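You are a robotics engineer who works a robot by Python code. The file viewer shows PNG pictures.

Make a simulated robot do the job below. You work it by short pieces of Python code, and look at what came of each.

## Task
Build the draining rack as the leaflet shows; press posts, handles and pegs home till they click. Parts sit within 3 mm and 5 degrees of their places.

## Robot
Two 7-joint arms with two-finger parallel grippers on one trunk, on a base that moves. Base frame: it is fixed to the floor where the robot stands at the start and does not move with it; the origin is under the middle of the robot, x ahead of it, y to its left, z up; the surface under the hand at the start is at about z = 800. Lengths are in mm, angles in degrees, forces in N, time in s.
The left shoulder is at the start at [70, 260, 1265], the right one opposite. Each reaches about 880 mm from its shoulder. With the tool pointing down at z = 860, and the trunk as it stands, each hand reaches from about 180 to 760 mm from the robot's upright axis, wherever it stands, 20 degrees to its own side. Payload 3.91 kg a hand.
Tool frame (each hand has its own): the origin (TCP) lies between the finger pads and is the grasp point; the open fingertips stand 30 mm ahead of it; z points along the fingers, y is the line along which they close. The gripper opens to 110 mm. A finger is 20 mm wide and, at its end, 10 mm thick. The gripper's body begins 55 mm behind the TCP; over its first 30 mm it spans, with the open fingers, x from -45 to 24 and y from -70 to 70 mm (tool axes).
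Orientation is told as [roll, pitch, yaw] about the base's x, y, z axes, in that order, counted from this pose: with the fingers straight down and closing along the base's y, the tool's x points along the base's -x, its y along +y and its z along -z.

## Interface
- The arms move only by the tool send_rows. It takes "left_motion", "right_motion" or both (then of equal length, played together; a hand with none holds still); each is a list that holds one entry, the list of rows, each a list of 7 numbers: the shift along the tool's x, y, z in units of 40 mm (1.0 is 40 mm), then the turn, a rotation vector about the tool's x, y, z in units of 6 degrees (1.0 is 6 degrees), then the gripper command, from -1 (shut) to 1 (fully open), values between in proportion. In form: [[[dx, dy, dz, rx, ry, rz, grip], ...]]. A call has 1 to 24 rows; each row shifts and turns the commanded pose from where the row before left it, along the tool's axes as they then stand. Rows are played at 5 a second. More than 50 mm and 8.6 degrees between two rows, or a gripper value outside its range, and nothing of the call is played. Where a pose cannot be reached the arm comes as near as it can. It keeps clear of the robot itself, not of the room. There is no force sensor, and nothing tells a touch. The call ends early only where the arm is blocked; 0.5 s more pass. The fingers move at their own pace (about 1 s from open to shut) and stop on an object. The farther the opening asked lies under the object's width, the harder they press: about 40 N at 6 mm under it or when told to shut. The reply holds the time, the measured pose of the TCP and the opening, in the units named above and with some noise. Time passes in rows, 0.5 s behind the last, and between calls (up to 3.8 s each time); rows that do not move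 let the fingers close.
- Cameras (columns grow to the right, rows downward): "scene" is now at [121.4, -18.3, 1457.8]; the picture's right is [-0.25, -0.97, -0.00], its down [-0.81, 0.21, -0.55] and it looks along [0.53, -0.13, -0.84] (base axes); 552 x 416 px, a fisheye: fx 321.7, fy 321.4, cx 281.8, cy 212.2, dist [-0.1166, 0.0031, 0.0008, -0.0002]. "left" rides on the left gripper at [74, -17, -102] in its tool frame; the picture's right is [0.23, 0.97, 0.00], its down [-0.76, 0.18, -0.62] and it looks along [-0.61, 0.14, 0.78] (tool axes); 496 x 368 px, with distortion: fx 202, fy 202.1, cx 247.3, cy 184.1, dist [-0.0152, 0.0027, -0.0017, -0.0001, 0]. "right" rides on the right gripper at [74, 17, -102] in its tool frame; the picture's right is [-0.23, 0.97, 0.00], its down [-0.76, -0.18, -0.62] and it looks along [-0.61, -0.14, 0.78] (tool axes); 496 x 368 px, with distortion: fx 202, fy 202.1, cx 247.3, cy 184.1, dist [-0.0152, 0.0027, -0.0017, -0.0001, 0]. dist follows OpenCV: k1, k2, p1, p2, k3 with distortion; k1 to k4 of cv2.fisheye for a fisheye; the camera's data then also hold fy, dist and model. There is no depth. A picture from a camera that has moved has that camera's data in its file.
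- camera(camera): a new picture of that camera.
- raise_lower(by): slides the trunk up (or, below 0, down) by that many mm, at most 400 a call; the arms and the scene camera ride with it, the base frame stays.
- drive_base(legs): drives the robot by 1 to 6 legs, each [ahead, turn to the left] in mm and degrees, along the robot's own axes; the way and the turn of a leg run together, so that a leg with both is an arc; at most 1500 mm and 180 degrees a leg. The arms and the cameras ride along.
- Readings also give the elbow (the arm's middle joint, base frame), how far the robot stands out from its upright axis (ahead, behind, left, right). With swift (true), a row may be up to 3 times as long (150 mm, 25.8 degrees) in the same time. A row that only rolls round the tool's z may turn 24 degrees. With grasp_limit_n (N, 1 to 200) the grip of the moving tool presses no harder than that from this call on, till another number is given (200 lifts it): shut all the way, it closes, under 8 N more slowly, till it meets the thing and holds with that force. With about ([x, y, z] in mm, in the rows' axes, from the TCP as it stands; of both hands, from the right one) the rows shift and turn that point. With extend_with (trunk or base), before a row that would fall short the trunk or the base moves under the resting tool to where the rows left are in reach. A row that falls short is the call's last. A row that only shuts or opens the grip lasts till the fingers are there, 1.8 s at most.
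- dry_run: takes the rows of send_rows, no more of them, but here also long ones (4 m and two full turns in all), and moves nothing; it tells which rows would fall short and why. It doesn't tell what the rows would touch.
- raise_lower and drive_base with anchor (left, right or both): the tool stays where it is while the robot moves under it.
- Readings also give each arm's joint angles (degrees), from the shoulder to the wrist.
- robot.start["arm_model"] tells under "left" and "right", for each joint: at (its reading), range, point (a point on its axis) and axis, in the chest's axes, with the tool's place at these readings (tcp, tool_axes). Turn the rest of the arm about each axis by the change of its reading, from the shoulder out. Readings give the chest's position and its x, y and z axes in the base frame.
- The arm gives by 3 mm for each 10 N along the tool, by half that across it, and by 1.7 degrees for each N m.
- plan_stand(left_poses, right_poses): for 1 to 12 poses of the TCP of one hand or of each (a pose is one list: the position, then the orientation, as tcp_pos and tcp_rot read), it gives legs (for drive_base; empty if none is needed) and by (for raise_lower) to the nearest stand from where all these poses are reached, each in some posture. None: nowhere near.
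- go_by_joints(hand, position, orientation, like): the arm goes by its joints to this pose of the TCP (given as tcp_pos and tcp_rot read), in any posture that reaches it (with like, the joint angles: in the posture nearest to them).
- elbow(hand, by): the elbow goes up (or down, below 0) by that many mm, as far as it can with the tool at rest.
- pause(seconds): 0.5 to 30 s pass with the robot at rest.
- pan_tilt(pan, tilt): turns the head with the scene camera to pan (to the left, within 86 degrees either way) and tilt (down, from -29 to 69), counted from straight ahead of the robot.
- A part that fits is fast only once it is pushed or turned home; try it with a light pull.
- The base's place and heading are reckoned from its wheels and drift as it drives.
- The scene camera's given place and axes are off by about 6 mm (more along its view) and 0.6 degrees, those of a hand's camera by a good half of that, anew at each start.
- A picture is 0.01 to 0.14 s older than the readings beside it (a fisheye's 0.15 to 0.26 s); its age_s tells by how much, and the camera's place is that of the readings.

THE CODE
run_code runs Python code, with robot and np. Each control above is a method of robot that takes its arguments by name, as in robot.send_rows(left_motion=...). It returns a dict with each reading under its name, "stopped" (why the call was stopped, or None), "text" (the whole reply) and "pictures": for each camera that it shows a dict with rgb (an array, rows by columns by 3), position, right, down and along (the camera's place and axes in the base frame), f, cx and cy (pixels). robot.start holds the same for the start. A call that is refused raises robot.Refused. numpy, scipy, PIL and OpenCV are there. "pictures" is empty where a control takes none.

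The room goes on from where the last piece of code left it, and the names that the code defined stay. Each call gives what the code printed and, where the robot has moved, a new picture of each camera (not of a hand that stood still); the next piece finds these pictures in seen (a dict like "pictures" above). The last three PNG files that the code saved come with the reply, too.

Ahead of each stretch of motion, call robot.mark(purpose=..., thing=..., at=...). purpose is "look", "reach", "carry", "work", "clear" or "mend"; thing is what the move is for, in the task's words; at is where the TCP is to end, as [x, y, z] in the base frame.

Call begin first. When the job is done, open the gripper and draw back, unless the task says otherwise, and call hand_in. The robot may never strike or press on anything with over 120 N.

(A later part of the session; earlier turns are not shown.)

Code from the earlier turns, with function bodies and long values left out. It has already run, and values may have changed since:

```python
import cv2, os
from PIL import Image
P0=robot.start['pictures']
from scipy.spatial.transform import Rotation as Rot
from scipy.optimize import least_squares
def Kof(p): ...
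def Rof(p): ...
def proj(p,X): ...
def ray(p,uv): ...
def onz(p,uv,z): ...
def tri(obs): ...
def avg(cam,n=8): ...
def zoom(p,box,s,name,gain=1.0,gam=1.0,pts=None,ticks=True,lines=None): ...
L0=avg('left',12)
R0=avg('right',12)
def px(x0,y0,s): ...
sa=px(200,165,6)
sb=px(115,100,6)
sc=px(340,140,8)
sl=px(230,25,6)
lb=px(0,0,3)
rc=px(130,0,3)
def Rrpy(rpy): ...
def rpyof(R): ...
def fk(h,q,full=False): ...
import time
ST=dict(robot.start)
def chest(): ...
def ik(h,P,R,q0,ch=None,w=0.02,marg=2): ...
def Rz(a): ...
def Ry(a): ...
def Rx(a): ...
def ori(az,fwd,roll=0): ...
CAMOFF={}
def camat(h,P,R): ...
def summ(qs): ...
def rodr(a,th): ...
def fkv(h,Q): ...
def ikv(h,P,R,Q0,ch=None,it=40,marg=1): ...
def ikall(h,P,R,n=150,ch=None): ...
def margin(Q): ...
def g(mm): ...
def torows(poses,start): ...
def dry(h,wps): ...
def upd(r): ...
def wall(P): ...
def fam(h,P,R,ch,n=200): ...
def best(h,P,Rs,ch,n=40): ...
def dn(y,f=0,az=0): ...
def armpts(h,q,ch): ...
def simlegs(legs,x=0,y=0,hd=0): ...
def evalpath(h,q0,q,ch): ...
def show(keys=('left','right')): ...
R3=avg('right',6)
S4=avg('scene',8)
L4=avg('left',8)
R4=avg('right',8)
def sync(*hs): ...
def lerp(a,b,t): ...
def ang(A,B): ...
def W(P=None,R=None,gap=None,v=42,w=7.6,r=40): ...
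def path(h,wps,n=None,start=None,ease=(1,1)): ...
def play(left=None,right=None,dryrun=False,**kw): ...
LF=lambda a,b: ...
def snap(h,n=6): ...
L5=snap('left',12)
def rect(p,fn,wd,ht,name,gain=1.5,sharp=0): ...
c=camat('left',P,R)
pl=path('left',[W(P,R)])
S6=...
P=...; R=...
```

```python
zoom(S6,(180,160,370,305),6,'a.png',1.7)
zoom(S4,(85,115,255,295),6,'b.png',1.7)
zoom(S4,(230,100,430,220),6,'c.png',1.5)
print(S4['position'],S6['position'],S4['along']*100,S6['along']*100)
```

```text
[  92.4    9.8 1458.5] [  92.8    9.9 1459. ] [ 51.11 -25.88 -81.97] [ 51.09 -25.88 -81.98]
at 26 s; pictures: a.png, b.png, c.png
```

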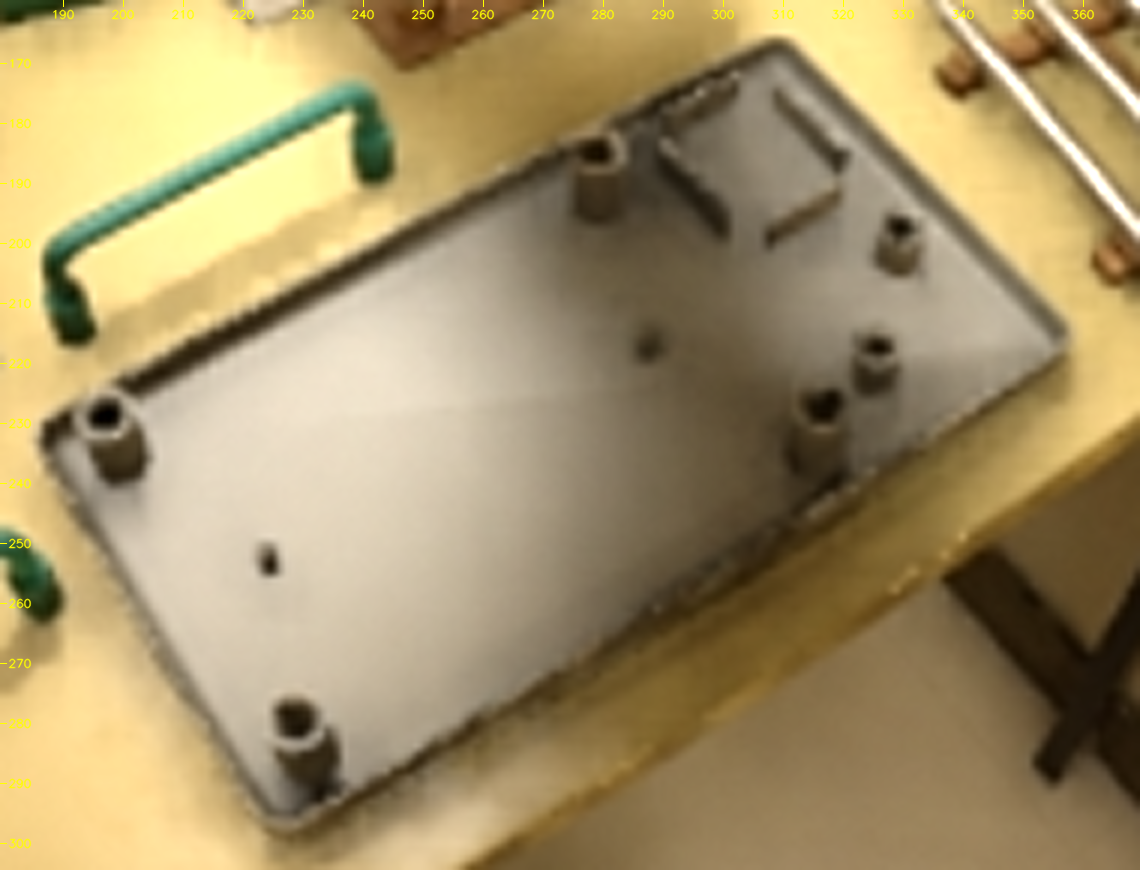

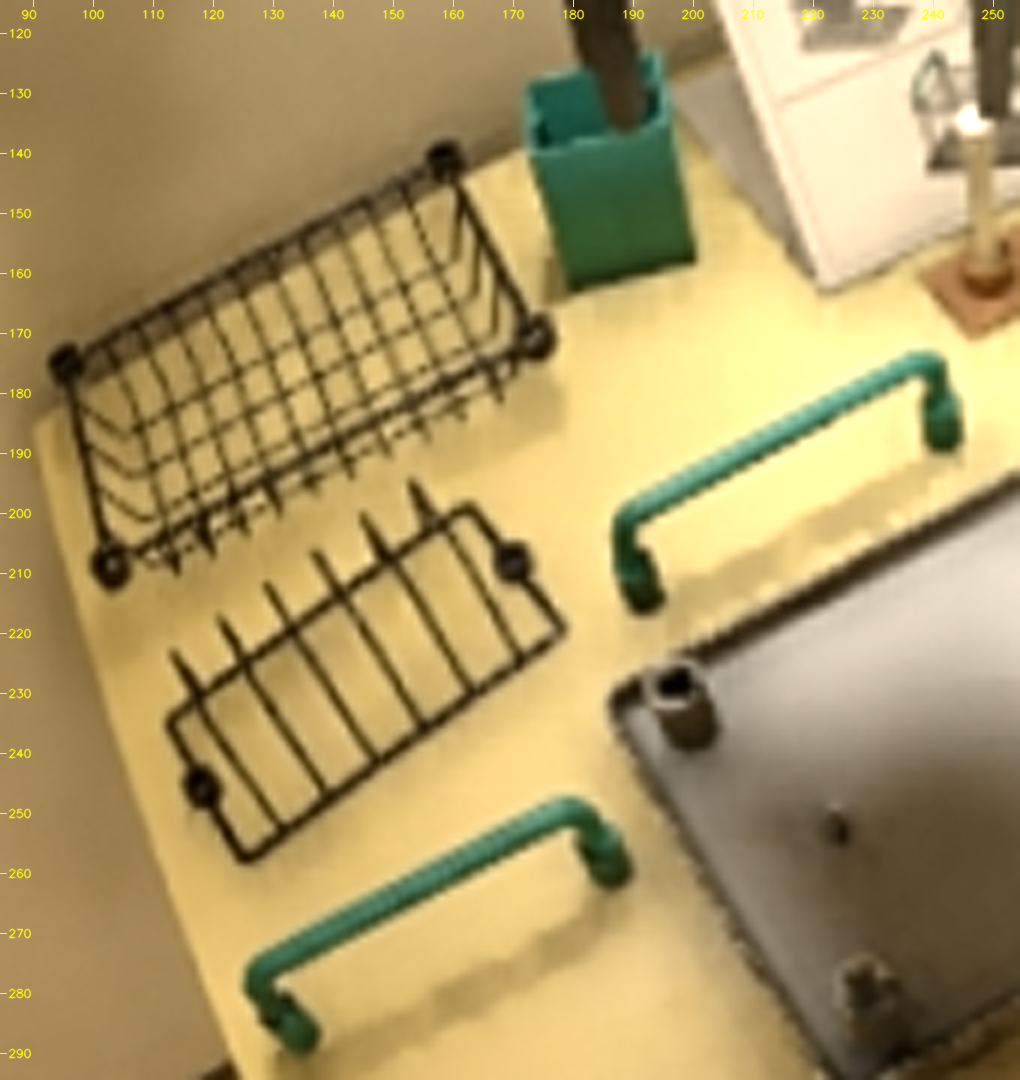

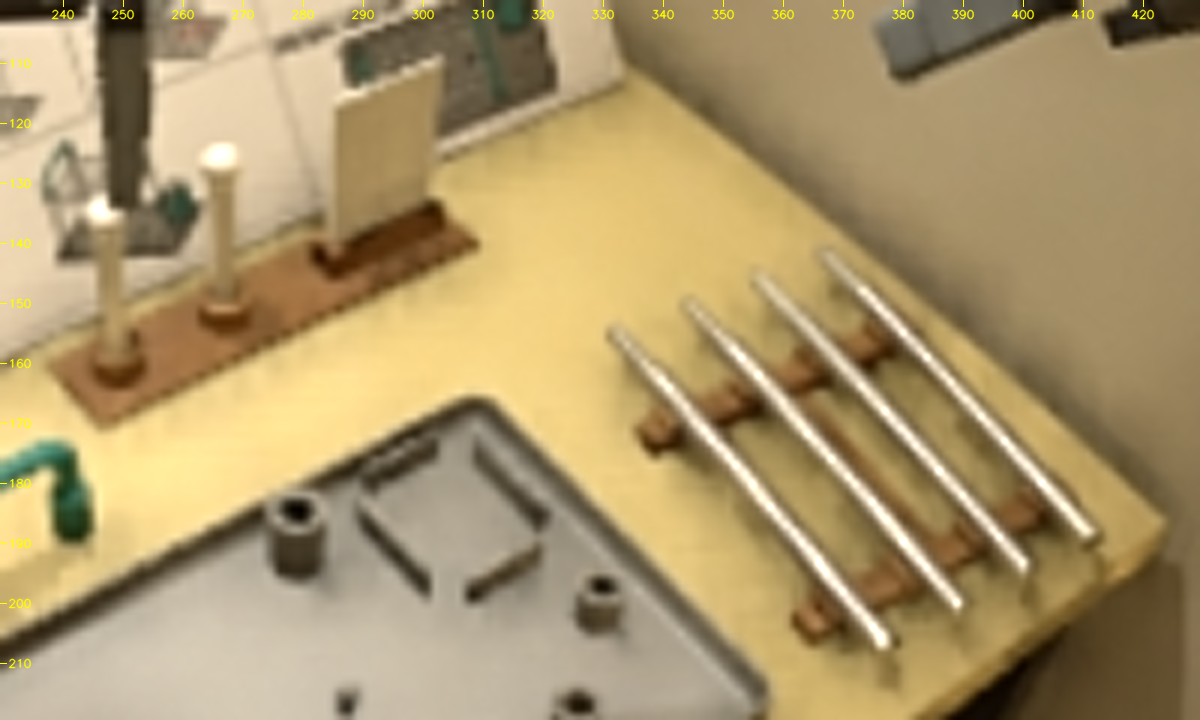

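```python
VIEWS={}
def addview(n,p,cam,ep): p['name']=cam;VIEWS[n]=dict(p=p,cam=cam,ep=ep,obs={})
for n,cam,ep in[('S0','scene','0'),('L0','left','0'),('R0','right','0'),('S3','scene','M'),('R3','right','M'),('S4','scene','F'),('L4','left','F'),('R4','right','F'),('S6','scene','F'),('L6','left','F')]: addview(n,globals()[n],cam,ep)
def ob(n,f,**k):
    for a,b in k.items(): VIEWS[n]['obs'][a]=np.array(f(*b))
ob('S0',sa,FL=(144,330),FR=(689,148),NR=(869,451),NL=(272,675),g1=(937,397),g2=(985,279))
ob('S0',sb,rR=(514,566),rL=(158,735),bNR=(576,341),bNL=(102,500),bFR=(513,137),bFL=(93,282),cupa=(622,293),cupb=(757,288))
ob('S0',sl,pegA=(366,644),pegB=(493,609),st1=(292,795),st2=(334,863),st3=(746,741),leafBL=(194,794),dvL=(618,574),dvR=(735,545))
ob('S0',sc,tabNR=(958,610),p1f=(273,214),p2f=(380,194),p3f=(477,173),p4f=(570,153))
ob('L0',lb,FL=(541,24),rR=(631,296),rL=(927,278),bNR=(539,437),bNL=(898,468),bFR=(558,609),bFL=(849,629),pegA=(52,356),st1=(265,336),st2=(232,253),leafBL=(340,365))
ob('R0',rc,FR=(801,373),NR=(821,45),g1=(701,131),g2=(609,258),pinR=(846,203),tabNR=(37,242),p1f=(464,500),p2f=(402,514),p3f=(340,528),p4f=(280,542),st3=(502,580))
ob('R3',px(0,0,4),bNR=(231,115),bFR=(157,483),bNL=(850,551),rL=(1009,307),cupa=(198,213))
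ob('S3',px(410,180,5),FL=(374,764),rR=(411,584),rL=(198,399),bNR=(548,521),bNL=(314,244),bFR=(616,361),bFL=(409,113))
ob('L4',px(20,0,6),g1=(431,87),g2=(422,362),pinR=(856,242),FR=(913,601))
ob('L4',px(280,0,5),FL=(153,182),rR=(280,515),rL=(833,233),bNL=(861,591),bFL=(775,908))
ob('L4',px(0,0,2.4),pegA=(502,447),pegB=(434,471),st1=(553,387),st2=(530,343),leafBL=(603,387),cupa=(736,418),cupb=(664,420))
ob('R4',px(90,55,5),FL=(60,529),FR=(454,355),NR=(561,651),g1=(638,590),g2=(699,478),pinR=(483,529),st2=(365,189),st1=(330,103),leafBL=(254,111),p1f=(825,157),p2f=(917,127),p3f=(1010,96),p4f=(1107,65))
ob('R4',px(0,0,2.4),pegA=(338,133),pegB=(399,101),st3=(576,131),dvL=(458,68),dvR=(524,31),rR=(212,301),rL=(101,375))
ob('S6',px(180,160,6),FL=(105,412),FR=(597,152),NR=(823,403),NL=(295,717),g1=(878,346),g2=(901,226))
ob('S4',px(85,115,6),FL=(674,682),rR=(513,562),rL=(201,787),bNR=(535,338),bNL=(111,566),bFR=(443,160),bFL=(66,363),cupa=(570,291),cupb=(696,262),leafBL=(824,294))
ob('S4',px(230,100,6),FR=(297,511),g2=(601,586),pegB=(219,153),st1=(47,369),st2=(104,429),st3=(479,244),dvL=(336,96),dvR=(440,59),tabNR=(1166,521),p1f=(613,329),p2f=(686,301),p3f=(756,275),p4f=(824,251))
ob('L6',px(40,0,3),pegA=(736,160),pegB=(521,205),dvL=(333,243),dvR=(177,269),leafBL=(944,45),st3=(220,22),st1=(820,33),cupb=(1020,186))
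SAMEZ=[['FL','FR','NL','NR'],['g1','g2'],['rR','rL'],['bNR','bNL','bFR','bFL'],['p1f','p2f','p3f','p4f'],['pegA','pegB'],['dvL','dvR'],['st1','st2','st3'],['cupa','cupb','tabNR','leafBL']]
RECT=[['NL','NR','FR','FL'],['bNL','bNR','bFR','bFL']]
NOM={h:(np.array([74,17 if h=='right' else -17,-102.]),CAMOFF[h][1]) for h in('left','right')}
CAL=dict(scene=np.zeros(6),left=np.zeros(6),right=np.zeros(6));EP={'F':np.zeros(3)};PT={};DV={}
def corr(p,cal=None,ep=None,dv=None,mode=None):
    cam=p['name'];cal=CAL[cam] if cal is None else cal;mode=mode or MODE
    pos=p['position'];M=Rof(p)
    if cam!='scene' and mode=='tcp':
        P,R=p['tcp'];pos=P+R@NOM[cam][0];M=NOM[cam][1]@R.T
    pos=pos+M.T@cal[:3];M=Rot.from_rotvec(np.radians(cal[3:])).as_matrix().T@M
    if dv is not None: pos=pos+dv[:3];M=M@Rot.from_rotvec(np.radians(dv[3:])).as_matrix().T
    if ep is not None: Z=Rz(ep[2]);pos=Z@pos+[ep[0],ep[1],0];M=M@Z.T
    q=dict(p);q['position']=pos;q['right'],q['down'],q['along']=M;return q
def BA(mode,sp=.8,sr=.12,verbose=True,extra=None):
    vs=list(VIEWS);eps=sorted({v['ep'] for v in VIEWS.values()}-{'F'});cnt={}
    for n in vs:
        for k,uv in VIEWS[n]['obs'].items(): cnt.setdefault(k,[]).append((VIEWS[n]['p'],uv))
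    ks=[k for k in cnt if len(cnt[k])>1 or any(k in s for s in SAMEZ)]
    X0=[PT[k] if k in PT else (tri(cnt[k])[0] if len(cnt[k])>2 else onz(cnt[k][0][0],cnt[k][0][1],830)[0]) for k in ks]
    x0=np.r_[CAL['scene'],CAL['left'],CAL['right'],np.ravel([EP.get(e,np.zeros(3)) for e in eps]),np.ravel([DV.get(n,np.zeros(6)) for n in vs]),np.ravel(X0)]
    def un(x):
        cal=dict(zip(('scene','left','right'),x[:18].reshape(3,6)));i=18+3*len(eps);ep=dict(zip(eps,x[18:i].reshape(-1,3)));ep['F']=np.zeros(3)
        j=i+6*len(vs);return cal,ep,dict(zip(vs,x[i:j].reshape(-1,6))),dict(zip(ks,x[j:].reshape(-1,3)))
    cache={}
    def res(x,rep=False):
        cal,ep,dv,pt=un(x);out=[]
        for n in vs:
            V=VIEWS[n];kk=[k for k in V['obs'] if k in pt];XX=np.array([pt[k] for k in kk]);key=np.r_[cal[V['cam']],ep[V['ep']],dv[n],XX.ravel()].tobytes()
            if (n,key) not in cache: cache[n,key]=proj(corr(V['p'],cal[V['cam']],ep[V['ep']],dv[n],mode),XX)-np.array([V['obs'][k] for k in kk])
            e=cache[n,key]
            out.append(e.ravel()/.35);out.append(dv[n]/np.r_[[sp]*3,[sr]*3])
            if rep: print(n,'rms %.2f'%np.sqrt((e**2).mean()),'dv',dv[n],{k:x.round(1).tolist() for k,x in zip(kk,e) if np.abs(x).max()>.9})
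        out+=[cal['scene']/[4,4,7,.5,.5,.5],cal['left']/[2.5,2.5,3.5,.3,.3,.3],cal['right']/[2.5,2.5,3.5,.3,.3,.3]]+[ep[e]/[15,15,2] for e in eps]
        for s in SAMEZ:
            z=np.array([pt[k][2] for k in s if k in pt]);out.append((z-z.mean())/.3)
        for s in RECT:
            a,b,c,d=[pt[k][:2] for k in s];out.append((a+c-b-d)/.2);out.append([(np.linalg.norm(a-c)-np.linalg.norm(b-d))/.2])
        if extra: out.append(extra(pt))
        return np.concatenate(out)
    s=least_squares(res,x0,loss='soft_l1',f_scale=2,max_nfev=25);cal,ep,dv,pt=un(s.x)
    print(mode,'cost',s.cost);
    if verbose: res(s.x,True)
    print(cal,ep);return cal,ep,dv,pt
MODE='cam';t0=time.time()
A=BA('cam');B=BA('tcp');print(time.time()-t0)
for k in A[3]: print(k,A[3][k].round(1),B[3][k].round(1))
```

```text
cam cost 215.20878243675816
S0 rms 0.38 dv [-0.71 -0.92  0.01 -0.02 -0.01 -0.03] {'cupa': [-1.1, 0.1], 'st1': [-0.2, -1.4]}
L0 rms 0.60 dv [ 0.46  0.53  2.15  0.1  -0.16 -0.01] {'bFR': [1.2, 0.8], 'st2': [-0.9, -0.6], 'leafBL': [1.4, -0.7]}
R0 rms 0.20 dv [ 0.24  0.55  0.43  0.1   0.02 -0.06] {}
S3 rms 0.36 dv [-0.12 -0.13  0.18 -0.03 -0.04 -0.2 ] {'bFR': [1.1, 0.3]}
R3 rms 0.46 dv [ 0.75  1.55  0.28  0.25 -0.1  -0.05] {'bNL': [-0.1, 1.0]}
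S4 rms 0.42 dv [ 0.04 -0.32 -0.43  0.01 -0.    0.16] {'cupa': [-1.2, 0.1], 'st1': [0.3, -1.1]}
L4 rms 0.82 dv [ 0.1   1.77 -0.38  0.16  0.2   0.04] {'pinR': [-3.9, -0.2], 'bNL': [-1.0, -0.2], 'bFL': [-1.1, 0.7], 'leafBL': [0.3, -1.1]}
R4 rms 0.44 dv [ 0.88  1.59  0.88 -0.04 -0.32  0.18] {'pinR': [-1.1, -0.3], 'st3': [0.1, 1.1], 'dvL': [-1.1, -0.4], 'dvR': [-0.4, 1.0]}
S6 rms 0.22 dv [ 0.01  0.31 -0.02  0.02 -0.01  0.07] {}
L6 rms 0.35 dv [ 0.38 -0.46 -1.44 -0.11 -0.08 -0.05] {'st1': [0.1, -0.9]}
{'scene': array([ 4.74,  1.84, -0.33, -0.07,  0.14, -0.56]), 'left': array([ 9.58,  0.11,  1.53, -0.41,  0.3 ,  0.1 ]), 'right': array([-2.33,  4.75, -1.43,  0.16,  0.25, -0.02])} {'0': array([-0.37,  2.75, -0.47]), 'M': array([ 3.42,  5.35, -0.98]), 'F': array([0., 0., 0.])}
tcp cost 290.1478274504189
S0 rms 0.41 dv [-0.54 -1.02 -0.02 -0.02 -0.02 -0.08] {'cupa': [-0.9, 0.2], 'st1': [-0.2, -1.4], 'p2f': [-0.9, 0.0]}
L0 rms 0.67 dv [-0.04  0.5   1.3   0.09 -0.03 -0.04] {'bNR': [0.9, 0.3], 'bFR': [1.2, 0.5], 'bFL': [-0.9, 0.4], 'st2': [-1.0, -0.6], 'leafBL': [1.6, -0.7]}
R0 rms 0.22 dv [ 0.41  0.91 -0.31  0.13  0.07 -0.08] {}
S3 rms 0.38 dv [-0.07  0.03  0.2   0.   -0.03 -0.15] {'bFR': [1.1, 0.5]}
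R3 rms 0.51 dv [ 0.82  1.31  0.29  0.28 -0.14 -0.06] {'bNL': [0.2, 1.1]}
S4 rms 0.45 dv [-0.12 -0.34 -0.35  0.01  0.01  0.18] {'bNL': [-0.5, 1.0], 'cupa': [-1.0, 0.1], 'st1': [0.4, -1.2], 'p4f': [-0.9, -0.0]}
L4 rms 1.07 dv [0.37 1.18 0.35 0.1  0.06 0.03] {'pinR': [-4.9, -0.2], 'bFL': [-2.7, 1.2], 'leafBL': [0.3, -1.1]}
R4 rms 0.48 dv [ 0.33  1.53  1.62 -0.05 -0.24  0.27] {'pinR': [-1.0, -0.2], 'st3': [0.1, 1.2], 'dvL': [-1.3, -0.3], 'dvR': [-0.4, 1.0]}
S6 rms 0.24 dv [-0.02  0.37  0.01  0.02  0.02  0.08] {}
L6 rms 0.36 dv [ 0.93 -0.37 -1.65 -0.13 -0.1  -0.03] {'st1': [0.2, -0.9]}
{'scene': array([ 4.07,  1.06, -0.06, -0.1 ,  0.17, -0.55]), 'left': array([ 6.79,  0.91,  1.19, -0.5 ,  0.23,  0.17]), 'right': array([-1.45,  3.67, -0.25,  0.14,  0.2 , -0.08])} {'0': array([-1.13,  2.54, -0.39]), 'M': array([ 3.28,  4.09, -0.97]), 'F': array([0., 0., 0.])}
4.3920934200286865
FL [522.3   9.1 834.1] [522.4   9.3 834.1]
FR [ 555.1 -222.2  834.2] [ 555.2 -222.2  834.2]
NR [ 403.9 -243.7  834.3] [ 404.2 -243.5  834.2]
NL [371.1 -12.3 834.2] [371.4 -12.3 834.2]
g1 [ 425.3 -284.   821.3] [ 425.6 -283.9  821.4]
g2 [ 472.  -324.6  821.2] [ 472.2 -324.4  821.4]
rR [639.7  58.9 799.5] [640.   59.1 799. ]
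rL [590.3 231.9 799.4] [590.3 232.5 799. ]
bNR [730.9  14.2 834.3] [729.4  15.5 837.1]
bNL [702.8 251.8 833.6] [702.6 253.1 833.3]
bFR [889.9  33.3 833.4] [889.5  33.1 833.3]
bFL [860.8 270.9 832.9] [864.4 270.8 829.8]
cupa [795.7  -4.4 796.4] [795.7  -4.8 796. ]
cupb [780.2 -73.2 796.6] [780.5 -72.9 796.2]
pegA [ 693.1 -197.1  907.7] [ 692.7 -196.9  908. ]
pegB [ 703.4 -257.1  907.6] [ 702.9 -256.9  907.9]
st1 [ 715.8 -168.7  801. ] [ 715.3 -168.6  801.8]
st2 [ 666.1 -175.9  800.9] [ 665.6 -175.6  801.7]
st3 [ 698.5 -396.   801.3] [ 697.7 -395.5  802.2]
leafBL [ 725.4 -123.7  797. ] [ 725.4 -123.5  796.7]
dvL [ 706.9 -315.4  916.5] [ 706.2 -315.   917.1]
dvR [ 715.1 -376.2  916.6] [ 714.3 -375.7  917.2]
tabNR [ 397.3 -622.   796.6] [ 397.9 -622.4  796.2]
p1f [ 610.7 -416.8  810.2] [ 611.2 -416.5  809.9]
p2f [ 612.2 -461.4  810.2] [ 612.8 -461.1  809.9]
p3f [ 614.1 -506.5  810.2] [ 614.7 -506.2  809.8]
p4f [ 615.9 -552.1  810.2] [ 616.5 -551.7  809.8]
pinR [ 474.4 -208.5  819. ] [ 474.1 -209.4  820.5]
at 26 s; pictures: none, as the robot has not moved
```

```python
def toolcam(h,cal=None):
    p={k:v for k,v in P0[h].items() if k!='rgb'};p['name']=h;p['position']=NOM[h][0];p['right'],p['down'],p['along']=NOM[h][1]
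    return corr(p,cal if cal is not None else np.zeros(6),mode='cam')
def fingerlines(gap):
    L=[]
    for s in(1,-1):
        y=s*gap/2;L.append([[10,y,-20],[10,y,30],[-10,y,30],[-10,y,-20]]);L.append([[10,y,30],[10,y+10*s,30],[10,y+10*s,10]])
    return L
ims=[]
for h,p in(('left',L5),('right',R3)):
    c=toolcam(h);ls=[proj(c,l) for l in fingerlines(110)]
    a=zoom(p,(110,110,200,210),6,None,2.2,.9,lines=ls);b=zoom(p,(300,110,390,210),6,None,2.2,.9,lines=ls)
    Image.fromarray(np.hstack([a,b])).save(h+'.png');print([l.round(1).tolist() for l in ls])
```

```text
[[[346.0, 203.0], [320.8, 157.0], [309.8, 177.7], [329.2, 225.7]], [[320.8, 157.0], [332.9, 159.6], [342.5, 175.0]], [[140.9, 165.4], [171.3, 124.9], [171.3, 150.4], [144.3, 195.5]], [[171.3, 124.9], [156.1, 121.6], [144.2, 134.4]]]
[[[353.6, 165.2], [323.2, 124.7], [323.3, 150.2], [350.3, 195.3]], [[323.2, 124.7], [338.4, 121.4], [350.4, 134.2]], [[148.6, 203.1], [173.8, 157.0], [184.8, 177.7], [165.5, 225.7]], [[173.8, 157.0], [161.7, 159.6], [152.1, 175.0]]]
at 26 s; pictures: left.png, right.png
```

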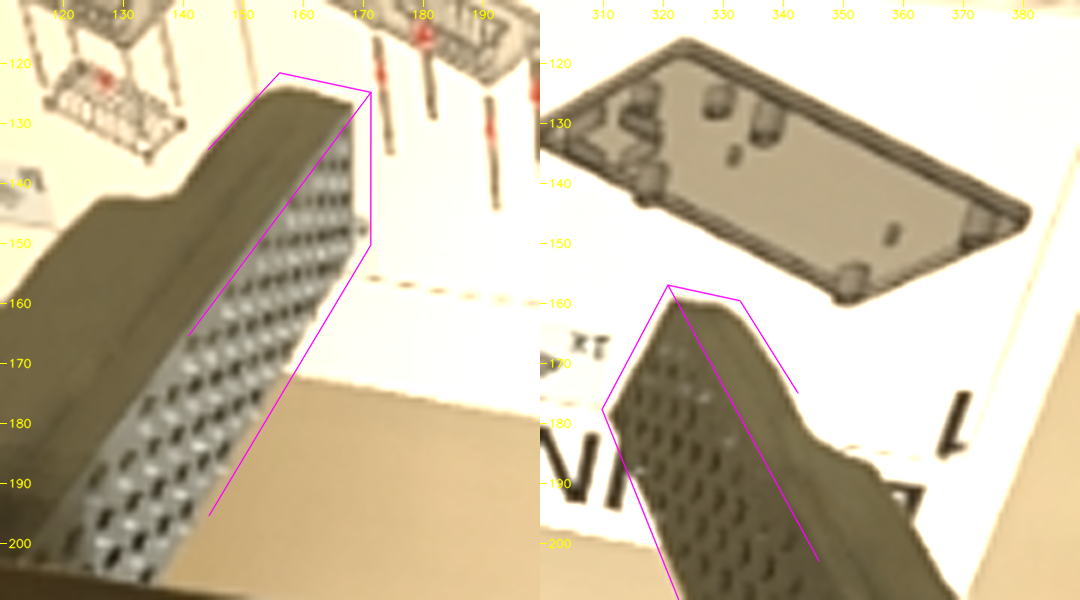

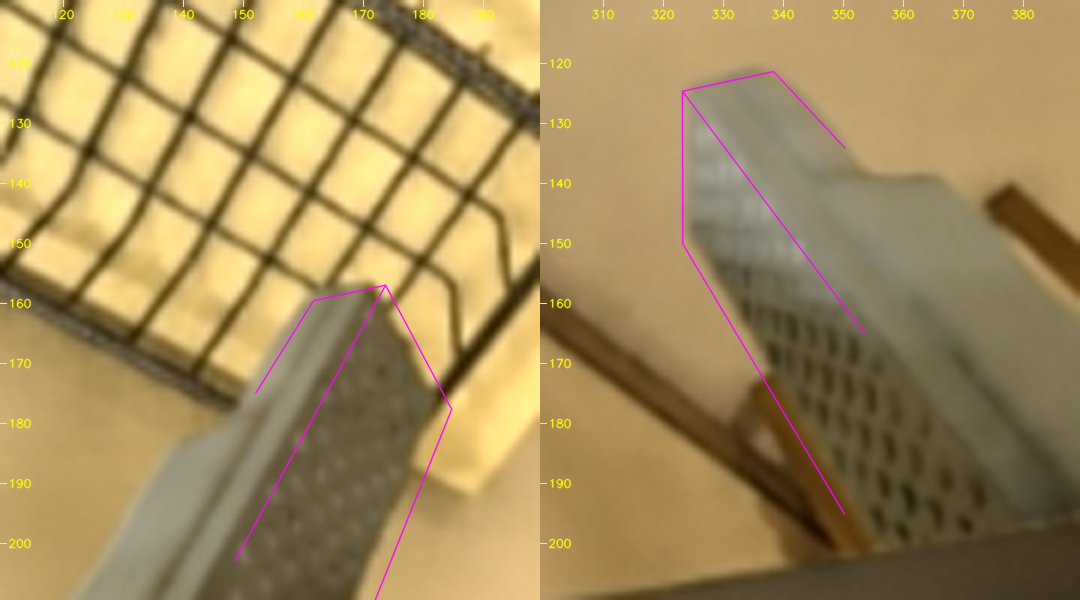

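```python
FING={'left':{(1,1):px(300,110,6)(674-540,298),(1,-1):px(300,110,6)(611-540,417),(-1,1):px(110,110,6)(352,103),(-1,-1):px(110,110,6)(352,250)},
      'right':{(1,1):px(300,110,6)(686-540,88),(1,-1):px(300,110,6)(689-540,232),(-1,1):px(110,110,6)(372,283),(-1,-1):px(110,110,6)(437,399)}}
for v in('R0','L4','R4'): VIEWS[v]['obs'].pop('pinR',None)
CAMS=('scene','left','right')
INTR={c:np.zeros(4) for c in CAMS};ARM={c:np.zeros(6) for c in CAMS}
def corr(p,cal=None,ep=None,dv=None,mode=None,intr=None,arm=None):
    cam=p['name'];cal=CAL[cam] if cal is None else cal;mode=mode or MODE
    intr=INTR[cam] if intr is None else intr;arm=ARM[cam] if arm is None else arm
    pos=p['position'];M=Rof(p)
    if cam!='scene' and mode=='tcp':
        P,R=p['tcp'];pos=P+R@NOM[cam][0];M=NOM[cam][1]@R.T
    pos=pos+M.T@cal[:3];M=Rot.from_rotvec(np.radians(cal[3:])).as_matrix().T@M
    if dv is not None: pos=pos+dv[:3];M=M@Rot.from_rotvec(np.radians(dv[3:])).as_matrix().T
    pos=pos+arm[:3];M=M@Rot.from_rotvec(np.radians(arm[3:])).as_matrix().T
    if ep is not None: Z=Rz(ep[2]);pos=Z@pos+[ep[0],ep[1],0];M=M@Z.T
    q=dict(p);q['position']=pos;q['right'],q['down'],q['along']=M
    q['f']=p['f']*(1+intr[0]/100);q['fy']=p['fy']*(1+intr[0]/100);q['cx']=p['cx']+intr[1];q['cy']=p['cy']+intr[2];d=np.array(p['dist'],float);d[0]+=intr[3]/100;q['dist']=d
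    return q
def toolcam(h,cal=None,intr=None):
    p={k:v for k,v in P0[h].items() if k!='rgb'};p['name']=h;p['position']=NOM[h][0];p['right'],p['down'],p['along']=NOM[h][1]
    return corr(p,cal,mode='cam',intr=intr,arm=np.zeros(6))
def BA(mode,sp=.8,sr=.12,si=0.001,sarm=0.001,sf=.4,verbose=True,extra=None,sep=(15,15,2)):
    vs=list(VIEWS);eps=sorted({v['ep'] for v in VIEWS.values()}-{'F'});cnt={}
    for n in vs:
        for k,uv in VIEWS[n]['obs'].items(): cnt.setdefault(k,[]).append((VIEWS[n]['p'],uv))
    ks=[k for k in cnt if len(cnt[k])>1 or any(k in s for s in SAMEZ)]
    X0=[PT[k] if k in PT else (tri(cnt[k])[0] if len(cnt[k])>2 else onz(cnt[k][0][0],cnt[k][0][1],830)[0]) for k in ks]
    blocks=[('cal',CAMS,6,CAL),('intr',CAMS,4,{}),('arm',CAMS,6,{}),('ep',eps,3,EP),('dv',vs,6,DV),('pt',ks,3,dict(zip(ks,X0))),('fg',['f'],3,{'f':np.array([9.7,55.6,30])})]
    x0=np.concatenate([d.get(k,np.zeros(n)) for _,kk,n,d in blocks for k in kk])
    def un(x):
        o={};i=0
        for nm,kk,n,_ in blocks: o[nm]=dict(zip(kk,x[i:i+n*len(kk)].reshape(-1,n)));i+=n*len(kk)
        o['ep']['F']=np.zeros(3);return o
    cache={}
    def res(x,rep=False):
        o=un(x);pt=o['pt'];out=[]
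        for n in vs:
            V=VIEWS[n];c=V['cam'];kk=[k for k in V['obs'] if k in pt];XX=np.array([pt[k] for k in kk]);a=(o['cal'][c],o['ep'][V['ep']],o['dv'][n]);key=np.r_[a[0],a[1],a[2],o['intr'][c],o['arm'][c],XX.ravel()].tobytes()
            if (n,key) not in cache: cache[n,key]=proj(corr(V['p'],*a,mode,o['intr'][c],o['arm'][c]),XX)-np.array([V['obs'][k] for k in kk])
            e=cache[n,key]
            out.append(e.ravel()/.35);out.append(o['dv'][n]/np.r_[[sp]*3,[sr]*3])
            if rep: print(n,'rms %.2f'%np.sqrt((e**2).mean()),'dv',o['dv'][n],{k:x.round(1).tolist() for k,x in zip(kk,e) if np.abs(x).max()>.9})
        fg=o['fg']['f'];out.append((fg-[9.7,55.6,30])/[.5,.6,.5])
        for h in FING:
            key=np.r_[o['cal'][h],o['intr'][h],fg].tobytes()
            if (h,key) not in cache: cache[h,key]=proj(toolcam(h,o['cal'][h],o['intr'][h]),[[fg[0]*b,fg[1]*a,fg[2]] for a,b in FING[h]])-np.array(list(FING[h].values()))
            out.append(cache[h,key].ravel()/sf)
            if rep: print('fingers',h,cache[h,key].round(1).tolist())
        out+=[o['cal']['scene']/[4,4,7,.5,.5,.5],o['cal']['left']/[2.5,2.5,3.5,.3,.3,.3],o['cal']['right']/[2.5,2.5,3.5,.3,.3,.3]]+[o['ep'][e]/sep for e in eps]
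        for c in CAMS: out+=[o['intr'][c]/(si*np.array([1,2,2,1])),o['arm'][c]/((sarm if c!='scene' else .001)*np.array([1,1,1,.1,.1,.1]))]
        for s in SAMEZ:
            z=np.array([pt[k][2] for k in s if k in pt]);out.append((z-z.mean())/.3)
        for s in RECT:
            a,b,c,d=[pt[k][:2] for k in s];out.append((a+c-b-d)/.2);out.append([(np.linalg.norm(a-c)-np.linalg.norm(b-d))/.2])
        if extra: out.append(extra(pt))
        return np.concatenate(out)
    s=least_squares(res,x0,max_nfev=30,x_scale='jac');o=un(s.x)
    print('==',mode,'si',si,'sarm',sarm,'cost %.1f'%s.cost)
    if verbose: res(s.x,True)
    print(o['cal'],o['ep'],o['fg'])
    if si>.01: print(o['intr'])
    if sarm>.01: print(o['arm'])
    return o
PT=dict(A[3])
A=BA('cam',verbose=False);B=BA('cam',si=1);C=BA('cam',sarm=3,verbose=False);D=BA('tcp',si=1,verbose=False)
```

```text
== cam si 0.001 sarm 0.001 cost 107.4
{'scene': array([ 9.61,  1.24,  8.73, -0.01,  0.38, -0.42]), 'left': array([-0.92, -1.45,  0.31, -0.14,  0.45,  0.2 ]), 'right': array([ 0.32,  1.22, -1.45, -0.03,  0.11,  0.04])} {'0': array([-1.88,  0.33, -0.61]), 'M': array([ 0.21, -1.5 , -1.71]), 'F': array([0., 0., 0.])} {'f': array([ 9.53, 56.49, 29.6 ])}
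== cam si 1 sarm 0.001 cost 97.2
S0 rms 0.27 dv [-0.44 -0.13  0.34  0.01 -0.04  0.07] {}
L0 rms 0.29 dv [ 0.11  0.25  1.    0.06 -0.07 -0.02] {}
R0 rms 0.21 dv [ 0.32 -0.12  0.46  0.02 -0.   -0.13] {}
S3 rms 0.21 dv [-0.08 -0.5  -0.19 -0.15  0.03 -0.13] {}
R3 rms 0.25 dv [0.08 0.5  0.26 0.03 0.   0.03] {}
S4 rms 0.27 dv [ 0.54 -0.35 -0.31 -0.01 -0.05  0.05] {}
L4 rms 0.34 dv [ 0.42  0.69 -0.64  0.12  0.06 -0.04] {'cupa': [-0.9, -0.4]}
R4 rms 0.23 dv [-0.29 -0.19 -0.07 -0.04  0.01 -0.04] {}
S6 rms 0.17 dv [ 0.18 -0.    0.06 -0.03 -0.05  0.03] {}
L6 rms 0.33 dv [-0.85 -0.14 -0.9  -0.02  0.04  0.05] {}
fingers left [[-0.0, 0.0], [-0.1, -0.2], [-0.1, 0.2], [0.0, 0.0]]
fingers right [[0.1, -0.4], [-0.4, -0.2], [0.2, 0.1], [-0.1, 0.4]]
{'scene': array([ 9.89,  3.05,  4.53,  0.13,  0.11, -0.38]), 'left': array([-0.78, -1.57, -0.2 ,  0.08,  0.4 ,  0.22]), 'right': array([ 0.19,  0.56, -1.23,  0.24,  0.03,  0.07])} {'0': array([-2.01,  0.63, -0.64]), 'M': array([ 1.1 , -1.36, -1.76]), 'F': array([0., 0., 0.])} {'f': array([ 9.54, 56.37, 29.7 ])}
{'scene': array([ 0.66, -1.26, -0.02, -0.48]), 'left': array([ 0.42, -0.02, -0.87,  0.44]), 'right': array([ 0.37, -0.42, -1.6 , -0.02])}
== cam si 0.001 sarm 3 cost 96.9
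{'scene': array([ 6.27,  2.43,  6.05, -0.07,  0.36, -0.41]), 'left': array([-0.31, -1.47,  0.67, -0.13,  0.25,  0.11]), 'right': array([ 0.22,  1.14, -0.4 ,  0.03,  0.15, -0.06])} {'0': array([-1.67,  0.69, -0.59]), 'M': array([ 2.  ,  2.34, -1.71]), 'F': array([0., 0., 0.])} {'f': array([ 9.49, 56.26, 29.69])}
{'scene': array([ 0., -0., -0., -0., -0.,  0.]), 'left': array([-0.33,  3.71, -0.98,  0.25,  0.  ,  0.07]), 'right': array([-0.31,  2.44,  2.5 ,  0.01,  0.26, -0.18])}
== tcp si 1 sarm 0.001 cost 91.5
{'scene': array([ 8.61,  4.36,  5.03,  0.14,  0.06, -0.44]), 'left': array([-0.72, -2.5 ,  1.29, -0.03,  0.43,  0.21]), 'right': array([ 0.19,  0.54,  0.07,  0.28, -0.01, -0.02])} {'0': array([-2.62,  1.66, -0.59]), 'M': array([ 1.46,  0.69, -1.7 ]), 'F': array([0., 0., 0.])} {'f': array([ 9.48, 56.  , 29.69])}
{'scene': array([ 0.43, -1.17,  0.19, -0.51]), 'left': array([ 0.06,  0.22, -1.63,  0.42]), 'right': array([ 0.17, -0.66, -1.54,  0.22])}
at 26 s; pictures: none, as the robot has not moved
```

```python
E=BA('tcp',verbose=False)
for k in A['pt']: print(k.ljust(7),*[o['pt'][k].round(1) for o in(A,B,C,D,E)])
for o in(A,B,C,D,E):
    p=o['pt'];d=lambda a,b:np.linalg.norm(p[a]-p[b]).round(1)
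    print(d('FL','FR'),d('FL','NL'),d('bNL','bNR'),d('bNL','bFL'),d('rR','rL'),np.degrees(np.arctan2(*(p['FL']-p['NL'])[1::-1])))
```

```text
== tcp si 0.001 sarm 0.001 cost 99.6
{'scene': array([ 7.93,  2.31,  7.46,  0.  ,  0.33, -0.47]), 'left': array([-0.95, -2.05,  1.24, -0.33,  0.45,  0.2 ]), 'right': array([ 0.27,  1.1 , -0.03,  0.02,  0.14, -0.03])} {'0': array([-2.23,  1.38, -0.57]), 'M': array([ 1.13,  0.79, -1.68]), 'F': array([0., 0., 0.])} {'f': array([ 9.46, 56.06, 29.61])}
FL      [517.9  -2.4 839.6] [518.3  -2.3 839.1] [517.9   2.3 837.9] [518.6   0.8 837.4] [518.8   0.9 837.4]
FR      [ 549.4 -229.6  839.4] [ 549.7 -229.7  838.9] [ 549.3 -225.8  837.7] [ 550.6 -227.4  837.2] [ 550.5 -227.2  837.3]
NR      [ 400.9 -250.2  839.6] [ 400.9 -250.3  839.1] [ 400.1 -246.3  838. ] [ 401.3 -248.3  837.4] [ 401.4 -248.   837.4]
NL      [369.5 -22.9 839.6] [369.6 -22.8 839. ] [368.8 -18.1 837.9] [369.4 -20.1 837.4] [369.6 -19.9 837.4]
g1      [ 421.8 -289.7  826.6] [ 422.1 -289.6  825.9] [ 421.2 -286.   824.7] [ 422.6 -287.7  823.9] [ 422.6 -287.7  824.1]
g2      [ 467.4 -329.8  826.5] [ 467.8 -329.8  825.8] [ 467.  -326.4  824.6] [ 468.6 -327.9  823.8] [ 468.5 -328.   824. ]
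rR      [632.   45.5 807.9] [632.8  45.5 807. ] [632.4  50.4 805.8] [633.6  49.  805.2] [633.3  49.1 805.4]
rL      [584.3 214.6 808.1] [585.5 214.7 807. ] [584.7 220.4 806. ] [585.7 219.1 805.2] [585.3 219.1 805.6]
bNR     [716.8   2.6 847.1] [718.   2. 846.] [717.8   7.2 845.1] [719.5   5.3 844.4] [718.7   5.9 845. ]
bNL     [690.4 230.2 847.2] [691.8 230.2 846. ] [691.3 236.1 845.2] [692.8 234.8 844.3] [691.9 234.8 845. ]
bFR     [866.1  19.9 847.5] [867.9  19.1 846.2] [867.7  24.5 845.4] [870.3  22.8 844.6] [868.8  23.5 845.2]
bFL     [839.7 247.5 847.3] [841.7 247.4 845.9] [841.2 253.4 845.2] [843.6 252.4 844.3] [842.  252.4 845. ]
cupa    [781.9 -18.2 805.4] [782.5 -18.5 805. ] [782.9 -13.7 803.1] [784.1 -15.1 803.5] [783.8 -14.8 803.1]
cupb    [768.2 -84.8 805.3] [769.  -85.1 805. ] [769.3 -80.5 803. ] [770.6 -81.9 803.4] [770.1 -81.6 803.1]
pegA    [ 686.4 -206.   909.7] [ 687.  -206.   909.1] [ 687.2 -202.2  907.9] [ 688.2 -203.4  907.6] [ 687.8 -203.3  908. ]
pegB    [ 696.7 -265.1  909.5] [ 697.2 -265.4  908.9] [ 697.4 -261.7  907.6] [ 698.6 -263.   907.5] [ 698.2 -262.7  907.7]
st1     [ 708.4 -177.8  804.2] [ 709.1 -177.9  803.6] [ 709.3 -173.9  801.7] [ 710.3 -175.2  802.2] [ 710.1 -175.1  802. ]
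st2     [ 659.7 -185.2  804. ] [ 660.3 -185.3  803.4] [ 660.4 -181.3  801.5] [ 661.4 -182.7  802. ] [ 661.2 -182.5  801.8]
st3     [ 691.7 -401.6  804.3] [ 692.4 -401.9  803.7] [ 692.3 -398.8  801.8] [ 693.8 -400.   802.4] [ 693.6 -399.9  802.2]
leafBL  [ 715.3 -133.8  805.4] [ 715.9 -134.   805.1] [ 716.1 -129.7  803.1] [ 717.3 -131.1  803.5] [ 717.  -130.9  803.2]
dvL     [ 701.2 -323.4  916.9] [ 701.7 -323.7  916.6] [ 701.9 -320.3  915.1] [ 702.9 -321.5  915.4] [ 702.7 -321.3  915.3]
dvR     [ 709.3 -383.2  917. ] [ 709.9 -383.5  916.7] [ 710.  -380.3  915.2] [ 711.3 -381.6  915.5] [ 710.9 -381.3  915.5]
tabNR   [ 391.7 -619.2  805.4] [ 391.7 -618.9  805.1] [ 390.7 -618.   803.1] [ 392.4 -619.1  803.5] [ 392.8 -619.4  803.1]
p1f     [ 600.1 -420.4  820.5] [ 600.2 -420.5  820.2] [ 600.4 -417.8  818. ] [ 601.5 -418.9  818.8] [ 601.6 -418.9  818.4]
p2f     [ 601.3 -464.   820.5] [ 601.4 -463.9  820.2] [ 601.6 -461.6  818. ] [ 602.7 -462.5  818.9] [ 602.9 -462.6  818.5]
p3f     [ 602.9 -507.8  820.5] [ 603.  -507.7  820.2] [ 603.2 -505.7  818. ] [ 604.3 -506.4  818.9] [ 604.6 -506.6  818.5]
p4f     [ 604.4 -552.2  820.5] [ 604.4 -552.   820.3] [ 604.6 -550.3  818. ] [ 605.8 -550.8  818.9] [ 606.1 -551.1  818.5]
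229.4 149.9 229.1 150.3 175.7 7.871777680405607
229.5 150.1 229.7 150.9 175.7 7.840262369486077
230.3 150.5 230.4 150.9 176.6 7.819779944775789
230.4 150.6 231.1 151.8 176.7 7.956565937647373
230.3 150.6 230.5 151.1 176.6 7.923809385420068
at 26 s; pictures: none, as the robot has not moved
```

```python
def extra(pt):
    d=lambda a,b:np.linalg.norm(pt[a]-pt[b])
    return np.array([(d('FL','FR')-230)/.3,(d('FL','NL')-150)/.3,(d('bNL','bNR')-d('FL','FR'))/.3,(d('bNL','bFL')-d('FL','NL'))/.3])
MODE='tcp'
def adopt(o):
    global PT
    for c in CAMS: CAL[c]=o['cal'][c];INTR[c]=o['intr'][c];ARM[c]=o['arm'][c]
    EP.update(o['ep']);DV.update(o['dv']);PT=dict(o['pt'])
adopt(BA('tcp',verbose=False,extra=extra))
def cv(n): V=VIEWS[n];return corr(V['p'],ep=EP[V['ep']],dv=DV.get(n))
from scipy.ndimage import map_coordinates,gaussian_filter,grey_closing
from scipy.optimize import minimize
def dens(L,step=3):
    L=np.array(L,float);o=[]
    for a,b in zip(L[:-1],L[1:]):
        n=max(2,int(np.linalg.norm(b-a)/step));o.append(a+(b-a)*np.linspace(0,1,n,endpoint=False)[:,None])
    return np.vstack(o+[L[-1:]])
def circ(c,r,n=24,R=np.eye(3)):
    t=np.linspace(0,2*np.pi,n+1);return np.array(c)+np.c_[r*np.cos(t),r*np.sin(t),0*t]@R.T
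def darkmap(p,s,k=9):
    gr=p['rgbf'].mean(2);bg=grey_closing(gr,size=(k,k));return gaussian_filter((bg-gr)/(bg+5),s)
def rackmodel(v,n=8):
    Lh,Wh,sp,H,Wt=v;seg=lambda a,b,n=n:np.linspace(a,b,n)
    L=[seg([-Wh,-Lh,0],[-Wh,Lh,0],4*n),seg([Wh,-Lh,0],[Wh,Lh,0],4*n)]
    for s in(1,-1): L+=[seg([-Wh,s*Lh,0],[-12,s*Lh,0]),seg([12,s*Lh,0],[Wh,s*Lh,0])]
    for i in range(6):
        y=(i-2.5)*sp;L+=[seg([-Wh,y,0],[-Wt,y,H]),seg([-Wt,y,H],[Wt,y,H]),seg([Wt,y,H],[Wh,y,0])]
    return L
def place(L,x): return [l@Rz(x[3]).T+x[:3] for l in L]
def fitwire(model,x0,views,sc,sig=(2,1,.6)):
    x=np.array(x0,float)
    for s in sig:
        D=[darkmap(p,s) for p in views]
        def f(u):
            X=np.vstack(model(x+u*sc));t=0
            for p,d in zip(views,D):
                uv=proj(p,X);t+=map_coordinates(d,[uv[:,1],uv[:,0]],order=1,mode='nearest').mean()
            return -t*100
        r=minimize(f,np.zeros(len(x)),method='Powell',options=dict(xtol=.02,ftol=1e-5),bounds=[(-6,6)]*len(x));x=x+r.x*sc
    return x,r.fun
c=(PT['rR']+PT['rL'])/2;d=PT['rL']-PT['rR'];yaw=np.degrees(np.arctan2(-d[0],d[1]));print(c,yaw,np.linalg.norm(d))
f=px(280,0,5);f3=px(0,0,4)
print(onz(cv('L4'),[f(247,397),f(828,80),f(305,612)],803))
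print(tri([(cv('L4'),f(421,597)),(cv('S4'),px(85,115,6)(413,482))]),tri([(cv('L4'),f(878,385)),(cv('S4'),px(85,115,6)(174,652))]))
mr=lambda x:place(rackmodel(x[4:]),x)
xr,fv=fitwire(mr,[*c[:2],803,yaw,88,45,28,55,25],[cv(n) for n in('L4','L0','R3','S4','S0')],np.array([1,1,1,.5,1,1,.4,2,2]));print(xr,fv)
zoom(L4,(320,0,480,130),6,'a.png',1.6,lines=[proj(cv('L4'),l) for l in mr(xr)])
zoom(L0,(190,50,330,135),7,'b.png',1.6,lines=[proj(cv('L0'),l) for l in mr(xr)])
print(play(left=path('left',[W([600,120,960],ori(yaw,0)),W([*c[:2],850]),W([*c[:2],920]),W([460,-123,900],ori(8,0)),W([460,-123,850])]),dryrun=True))
```

```text
== tcp si 0.001 sarm 0.001 cost 100.5
{'scene': array([ 7.96,  1.7 ,  7.95, -0.03,  0.34, -0.47]), 'left': array([-0.96, -1.94,  1.17, -0.29,  0.45,  0.2 ]), 'right': array([ 0.23,  1.11, -0.08,  0.02,  0.15, -0.02])} {'0': array([-2.15,  1.4 , -0.58]), 'M': array([ 0.99,  0.49, -1.72]), 'F': array([0., 0., 0.])} {'f': array([ 9.47, 56.09, 29.61])}
[608.93 133.59 806.15] 15.78442380901987 176.3771898045835
[[590.33  37.24 803.  ]
 [543.25 205.64 803.  ]
 [674.57  60.07 803.  ]]
(array([650.99,  76.97, 858.15]), [[0.0, 0.0], [0.0, 0.0]]) (array([615.2 , 202.48, 859.44]), [[-0.1, -0.0], [-0.0, -0.0]])
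[609.45 133.71 802.45  15.7   87.76  44.72  26.19  54.9   24.64] -291.21884
22 rows: left hand would fall short: row 7, 8, 9, 15, 16, 17, 18, 19, 20 (row 7: joint 5, 7 at its end (1 is at the shoulder); short by 31.0 mm and 4.0 degrees; another posture of the arm reaches the last pose; with extend_with the robot looks for a place from which the rows are in reach)
False
at 26 s; pictures: scene, a.png, b.png
```

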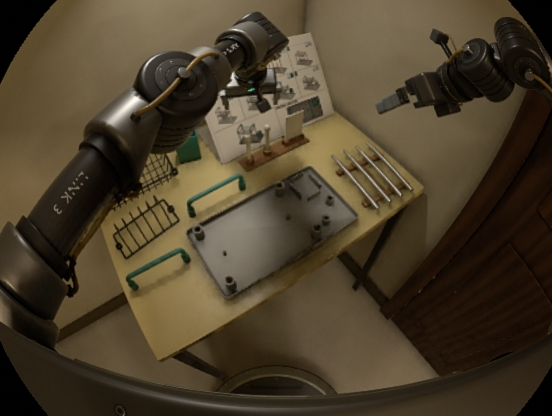

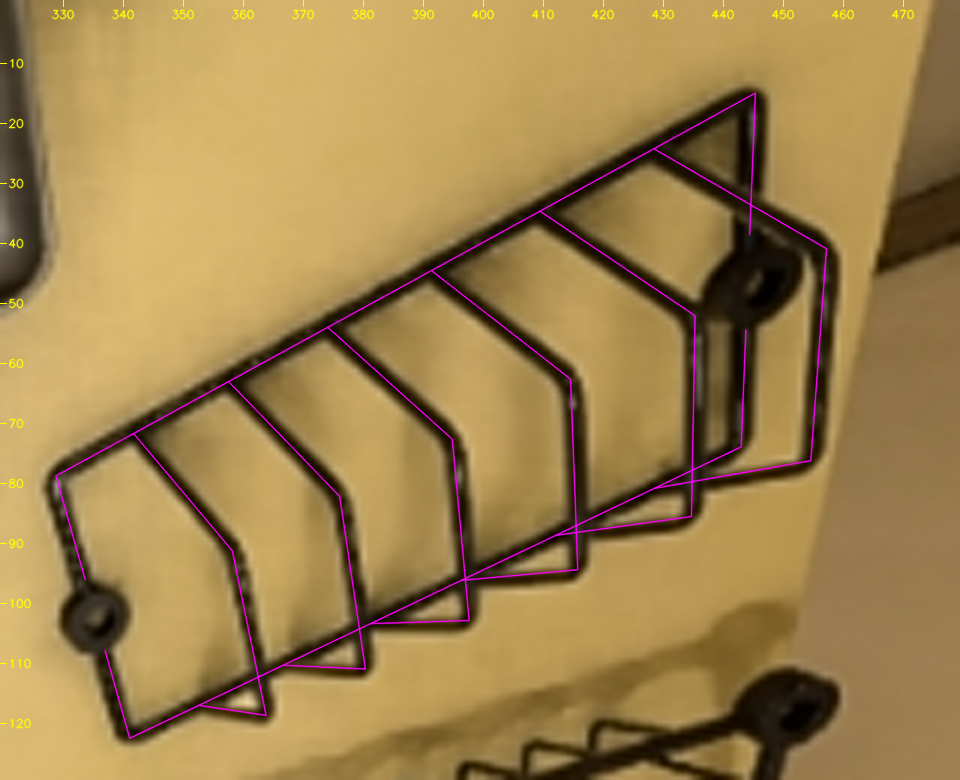

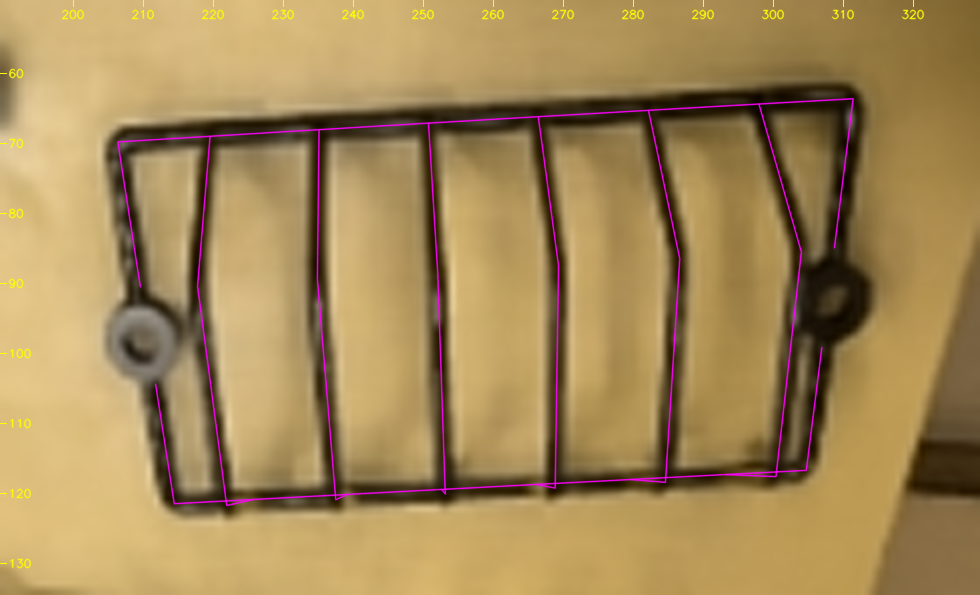

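```python
tc=np.mean([PT[k] for k in('FL','FR','NL','NR')],0);ty=np.degrees(np.arctan2(*(PT['FL']-PT['NL']+PT['FR']-PT['NR'])[1::-1]));print(tc,ty)
cr=xr[:3].copy();yr=xr[3]
Rg=ori(yr,0,180)
w1=[W([640,20,1010],ori(-90,0),r=120),W([cr[0],cr[1],930],Rg,gap=43)]
print(play(left=path('left',w1+[W([cr[0],cr[1],845]),W([cr[0],cr[1],900]),W([tc[0],tc[1],900],ori(ty,0,180)),W([tc[0],tc[1],850])]),dryrun=True))
for P,R in[([cr[0],cr[1],845],Rg),([tc[0],tc[1],850],ori(ty,0,180))]: print(fam('left',P,R,chest()))
```

```text
[ 459.99 -123.7   837.94] 7.923131283945385
31 rows: every row is in reach
True
q3 -146..-78 marg 26 [  88.   39. -121.   88.  -58.   -1.    3.] elbow [ 537.  318. 1237.] wall 921 minwall 877
q3 -146..-92 marg 21 [  90.   -1. -126.   83.  -55.    5.   30.] elbow [ 486.   70. 1249.] wall 683 minwall 649
at 26 s; pictures: scene
```

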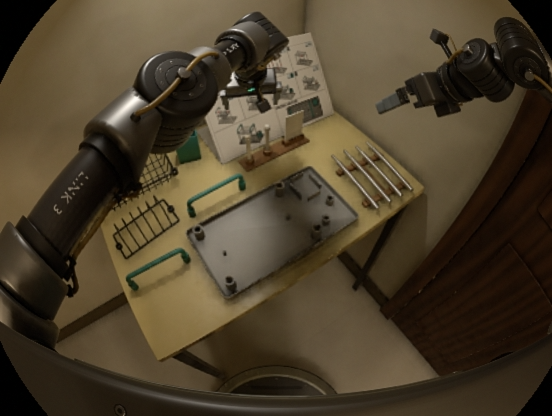

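```python
robot.mark(purpose='reach',thing='plate rack',at=[cr[0],cr[1],866])
play(left=path('left',[W([635,40,1000],ori(-95,0),gap=70,r=120,w=8.2),W([cr[0],cr[1],925],Rg,gap=41,w=8.2)]))
L7=snap('left');S7=snap('scene')
c7=corr(L7)
zoom(L7,(60,0,460,260),3,'a.png',1.7,lines=[proj(c7,l) for l in mr(xr)])
```

```text
left 20 rows; cmd [609.4 133.7 925. ] err [ 2.  -0.4 -0.3] [-0.25  0.14  0.  ] gap 41.3 q [ 101   40 -126   96  -60    6    8] elbow [ 535  329 1305] wall 932 chest z 1260.3
at 31 s; pictures: scene, left, a.png
```

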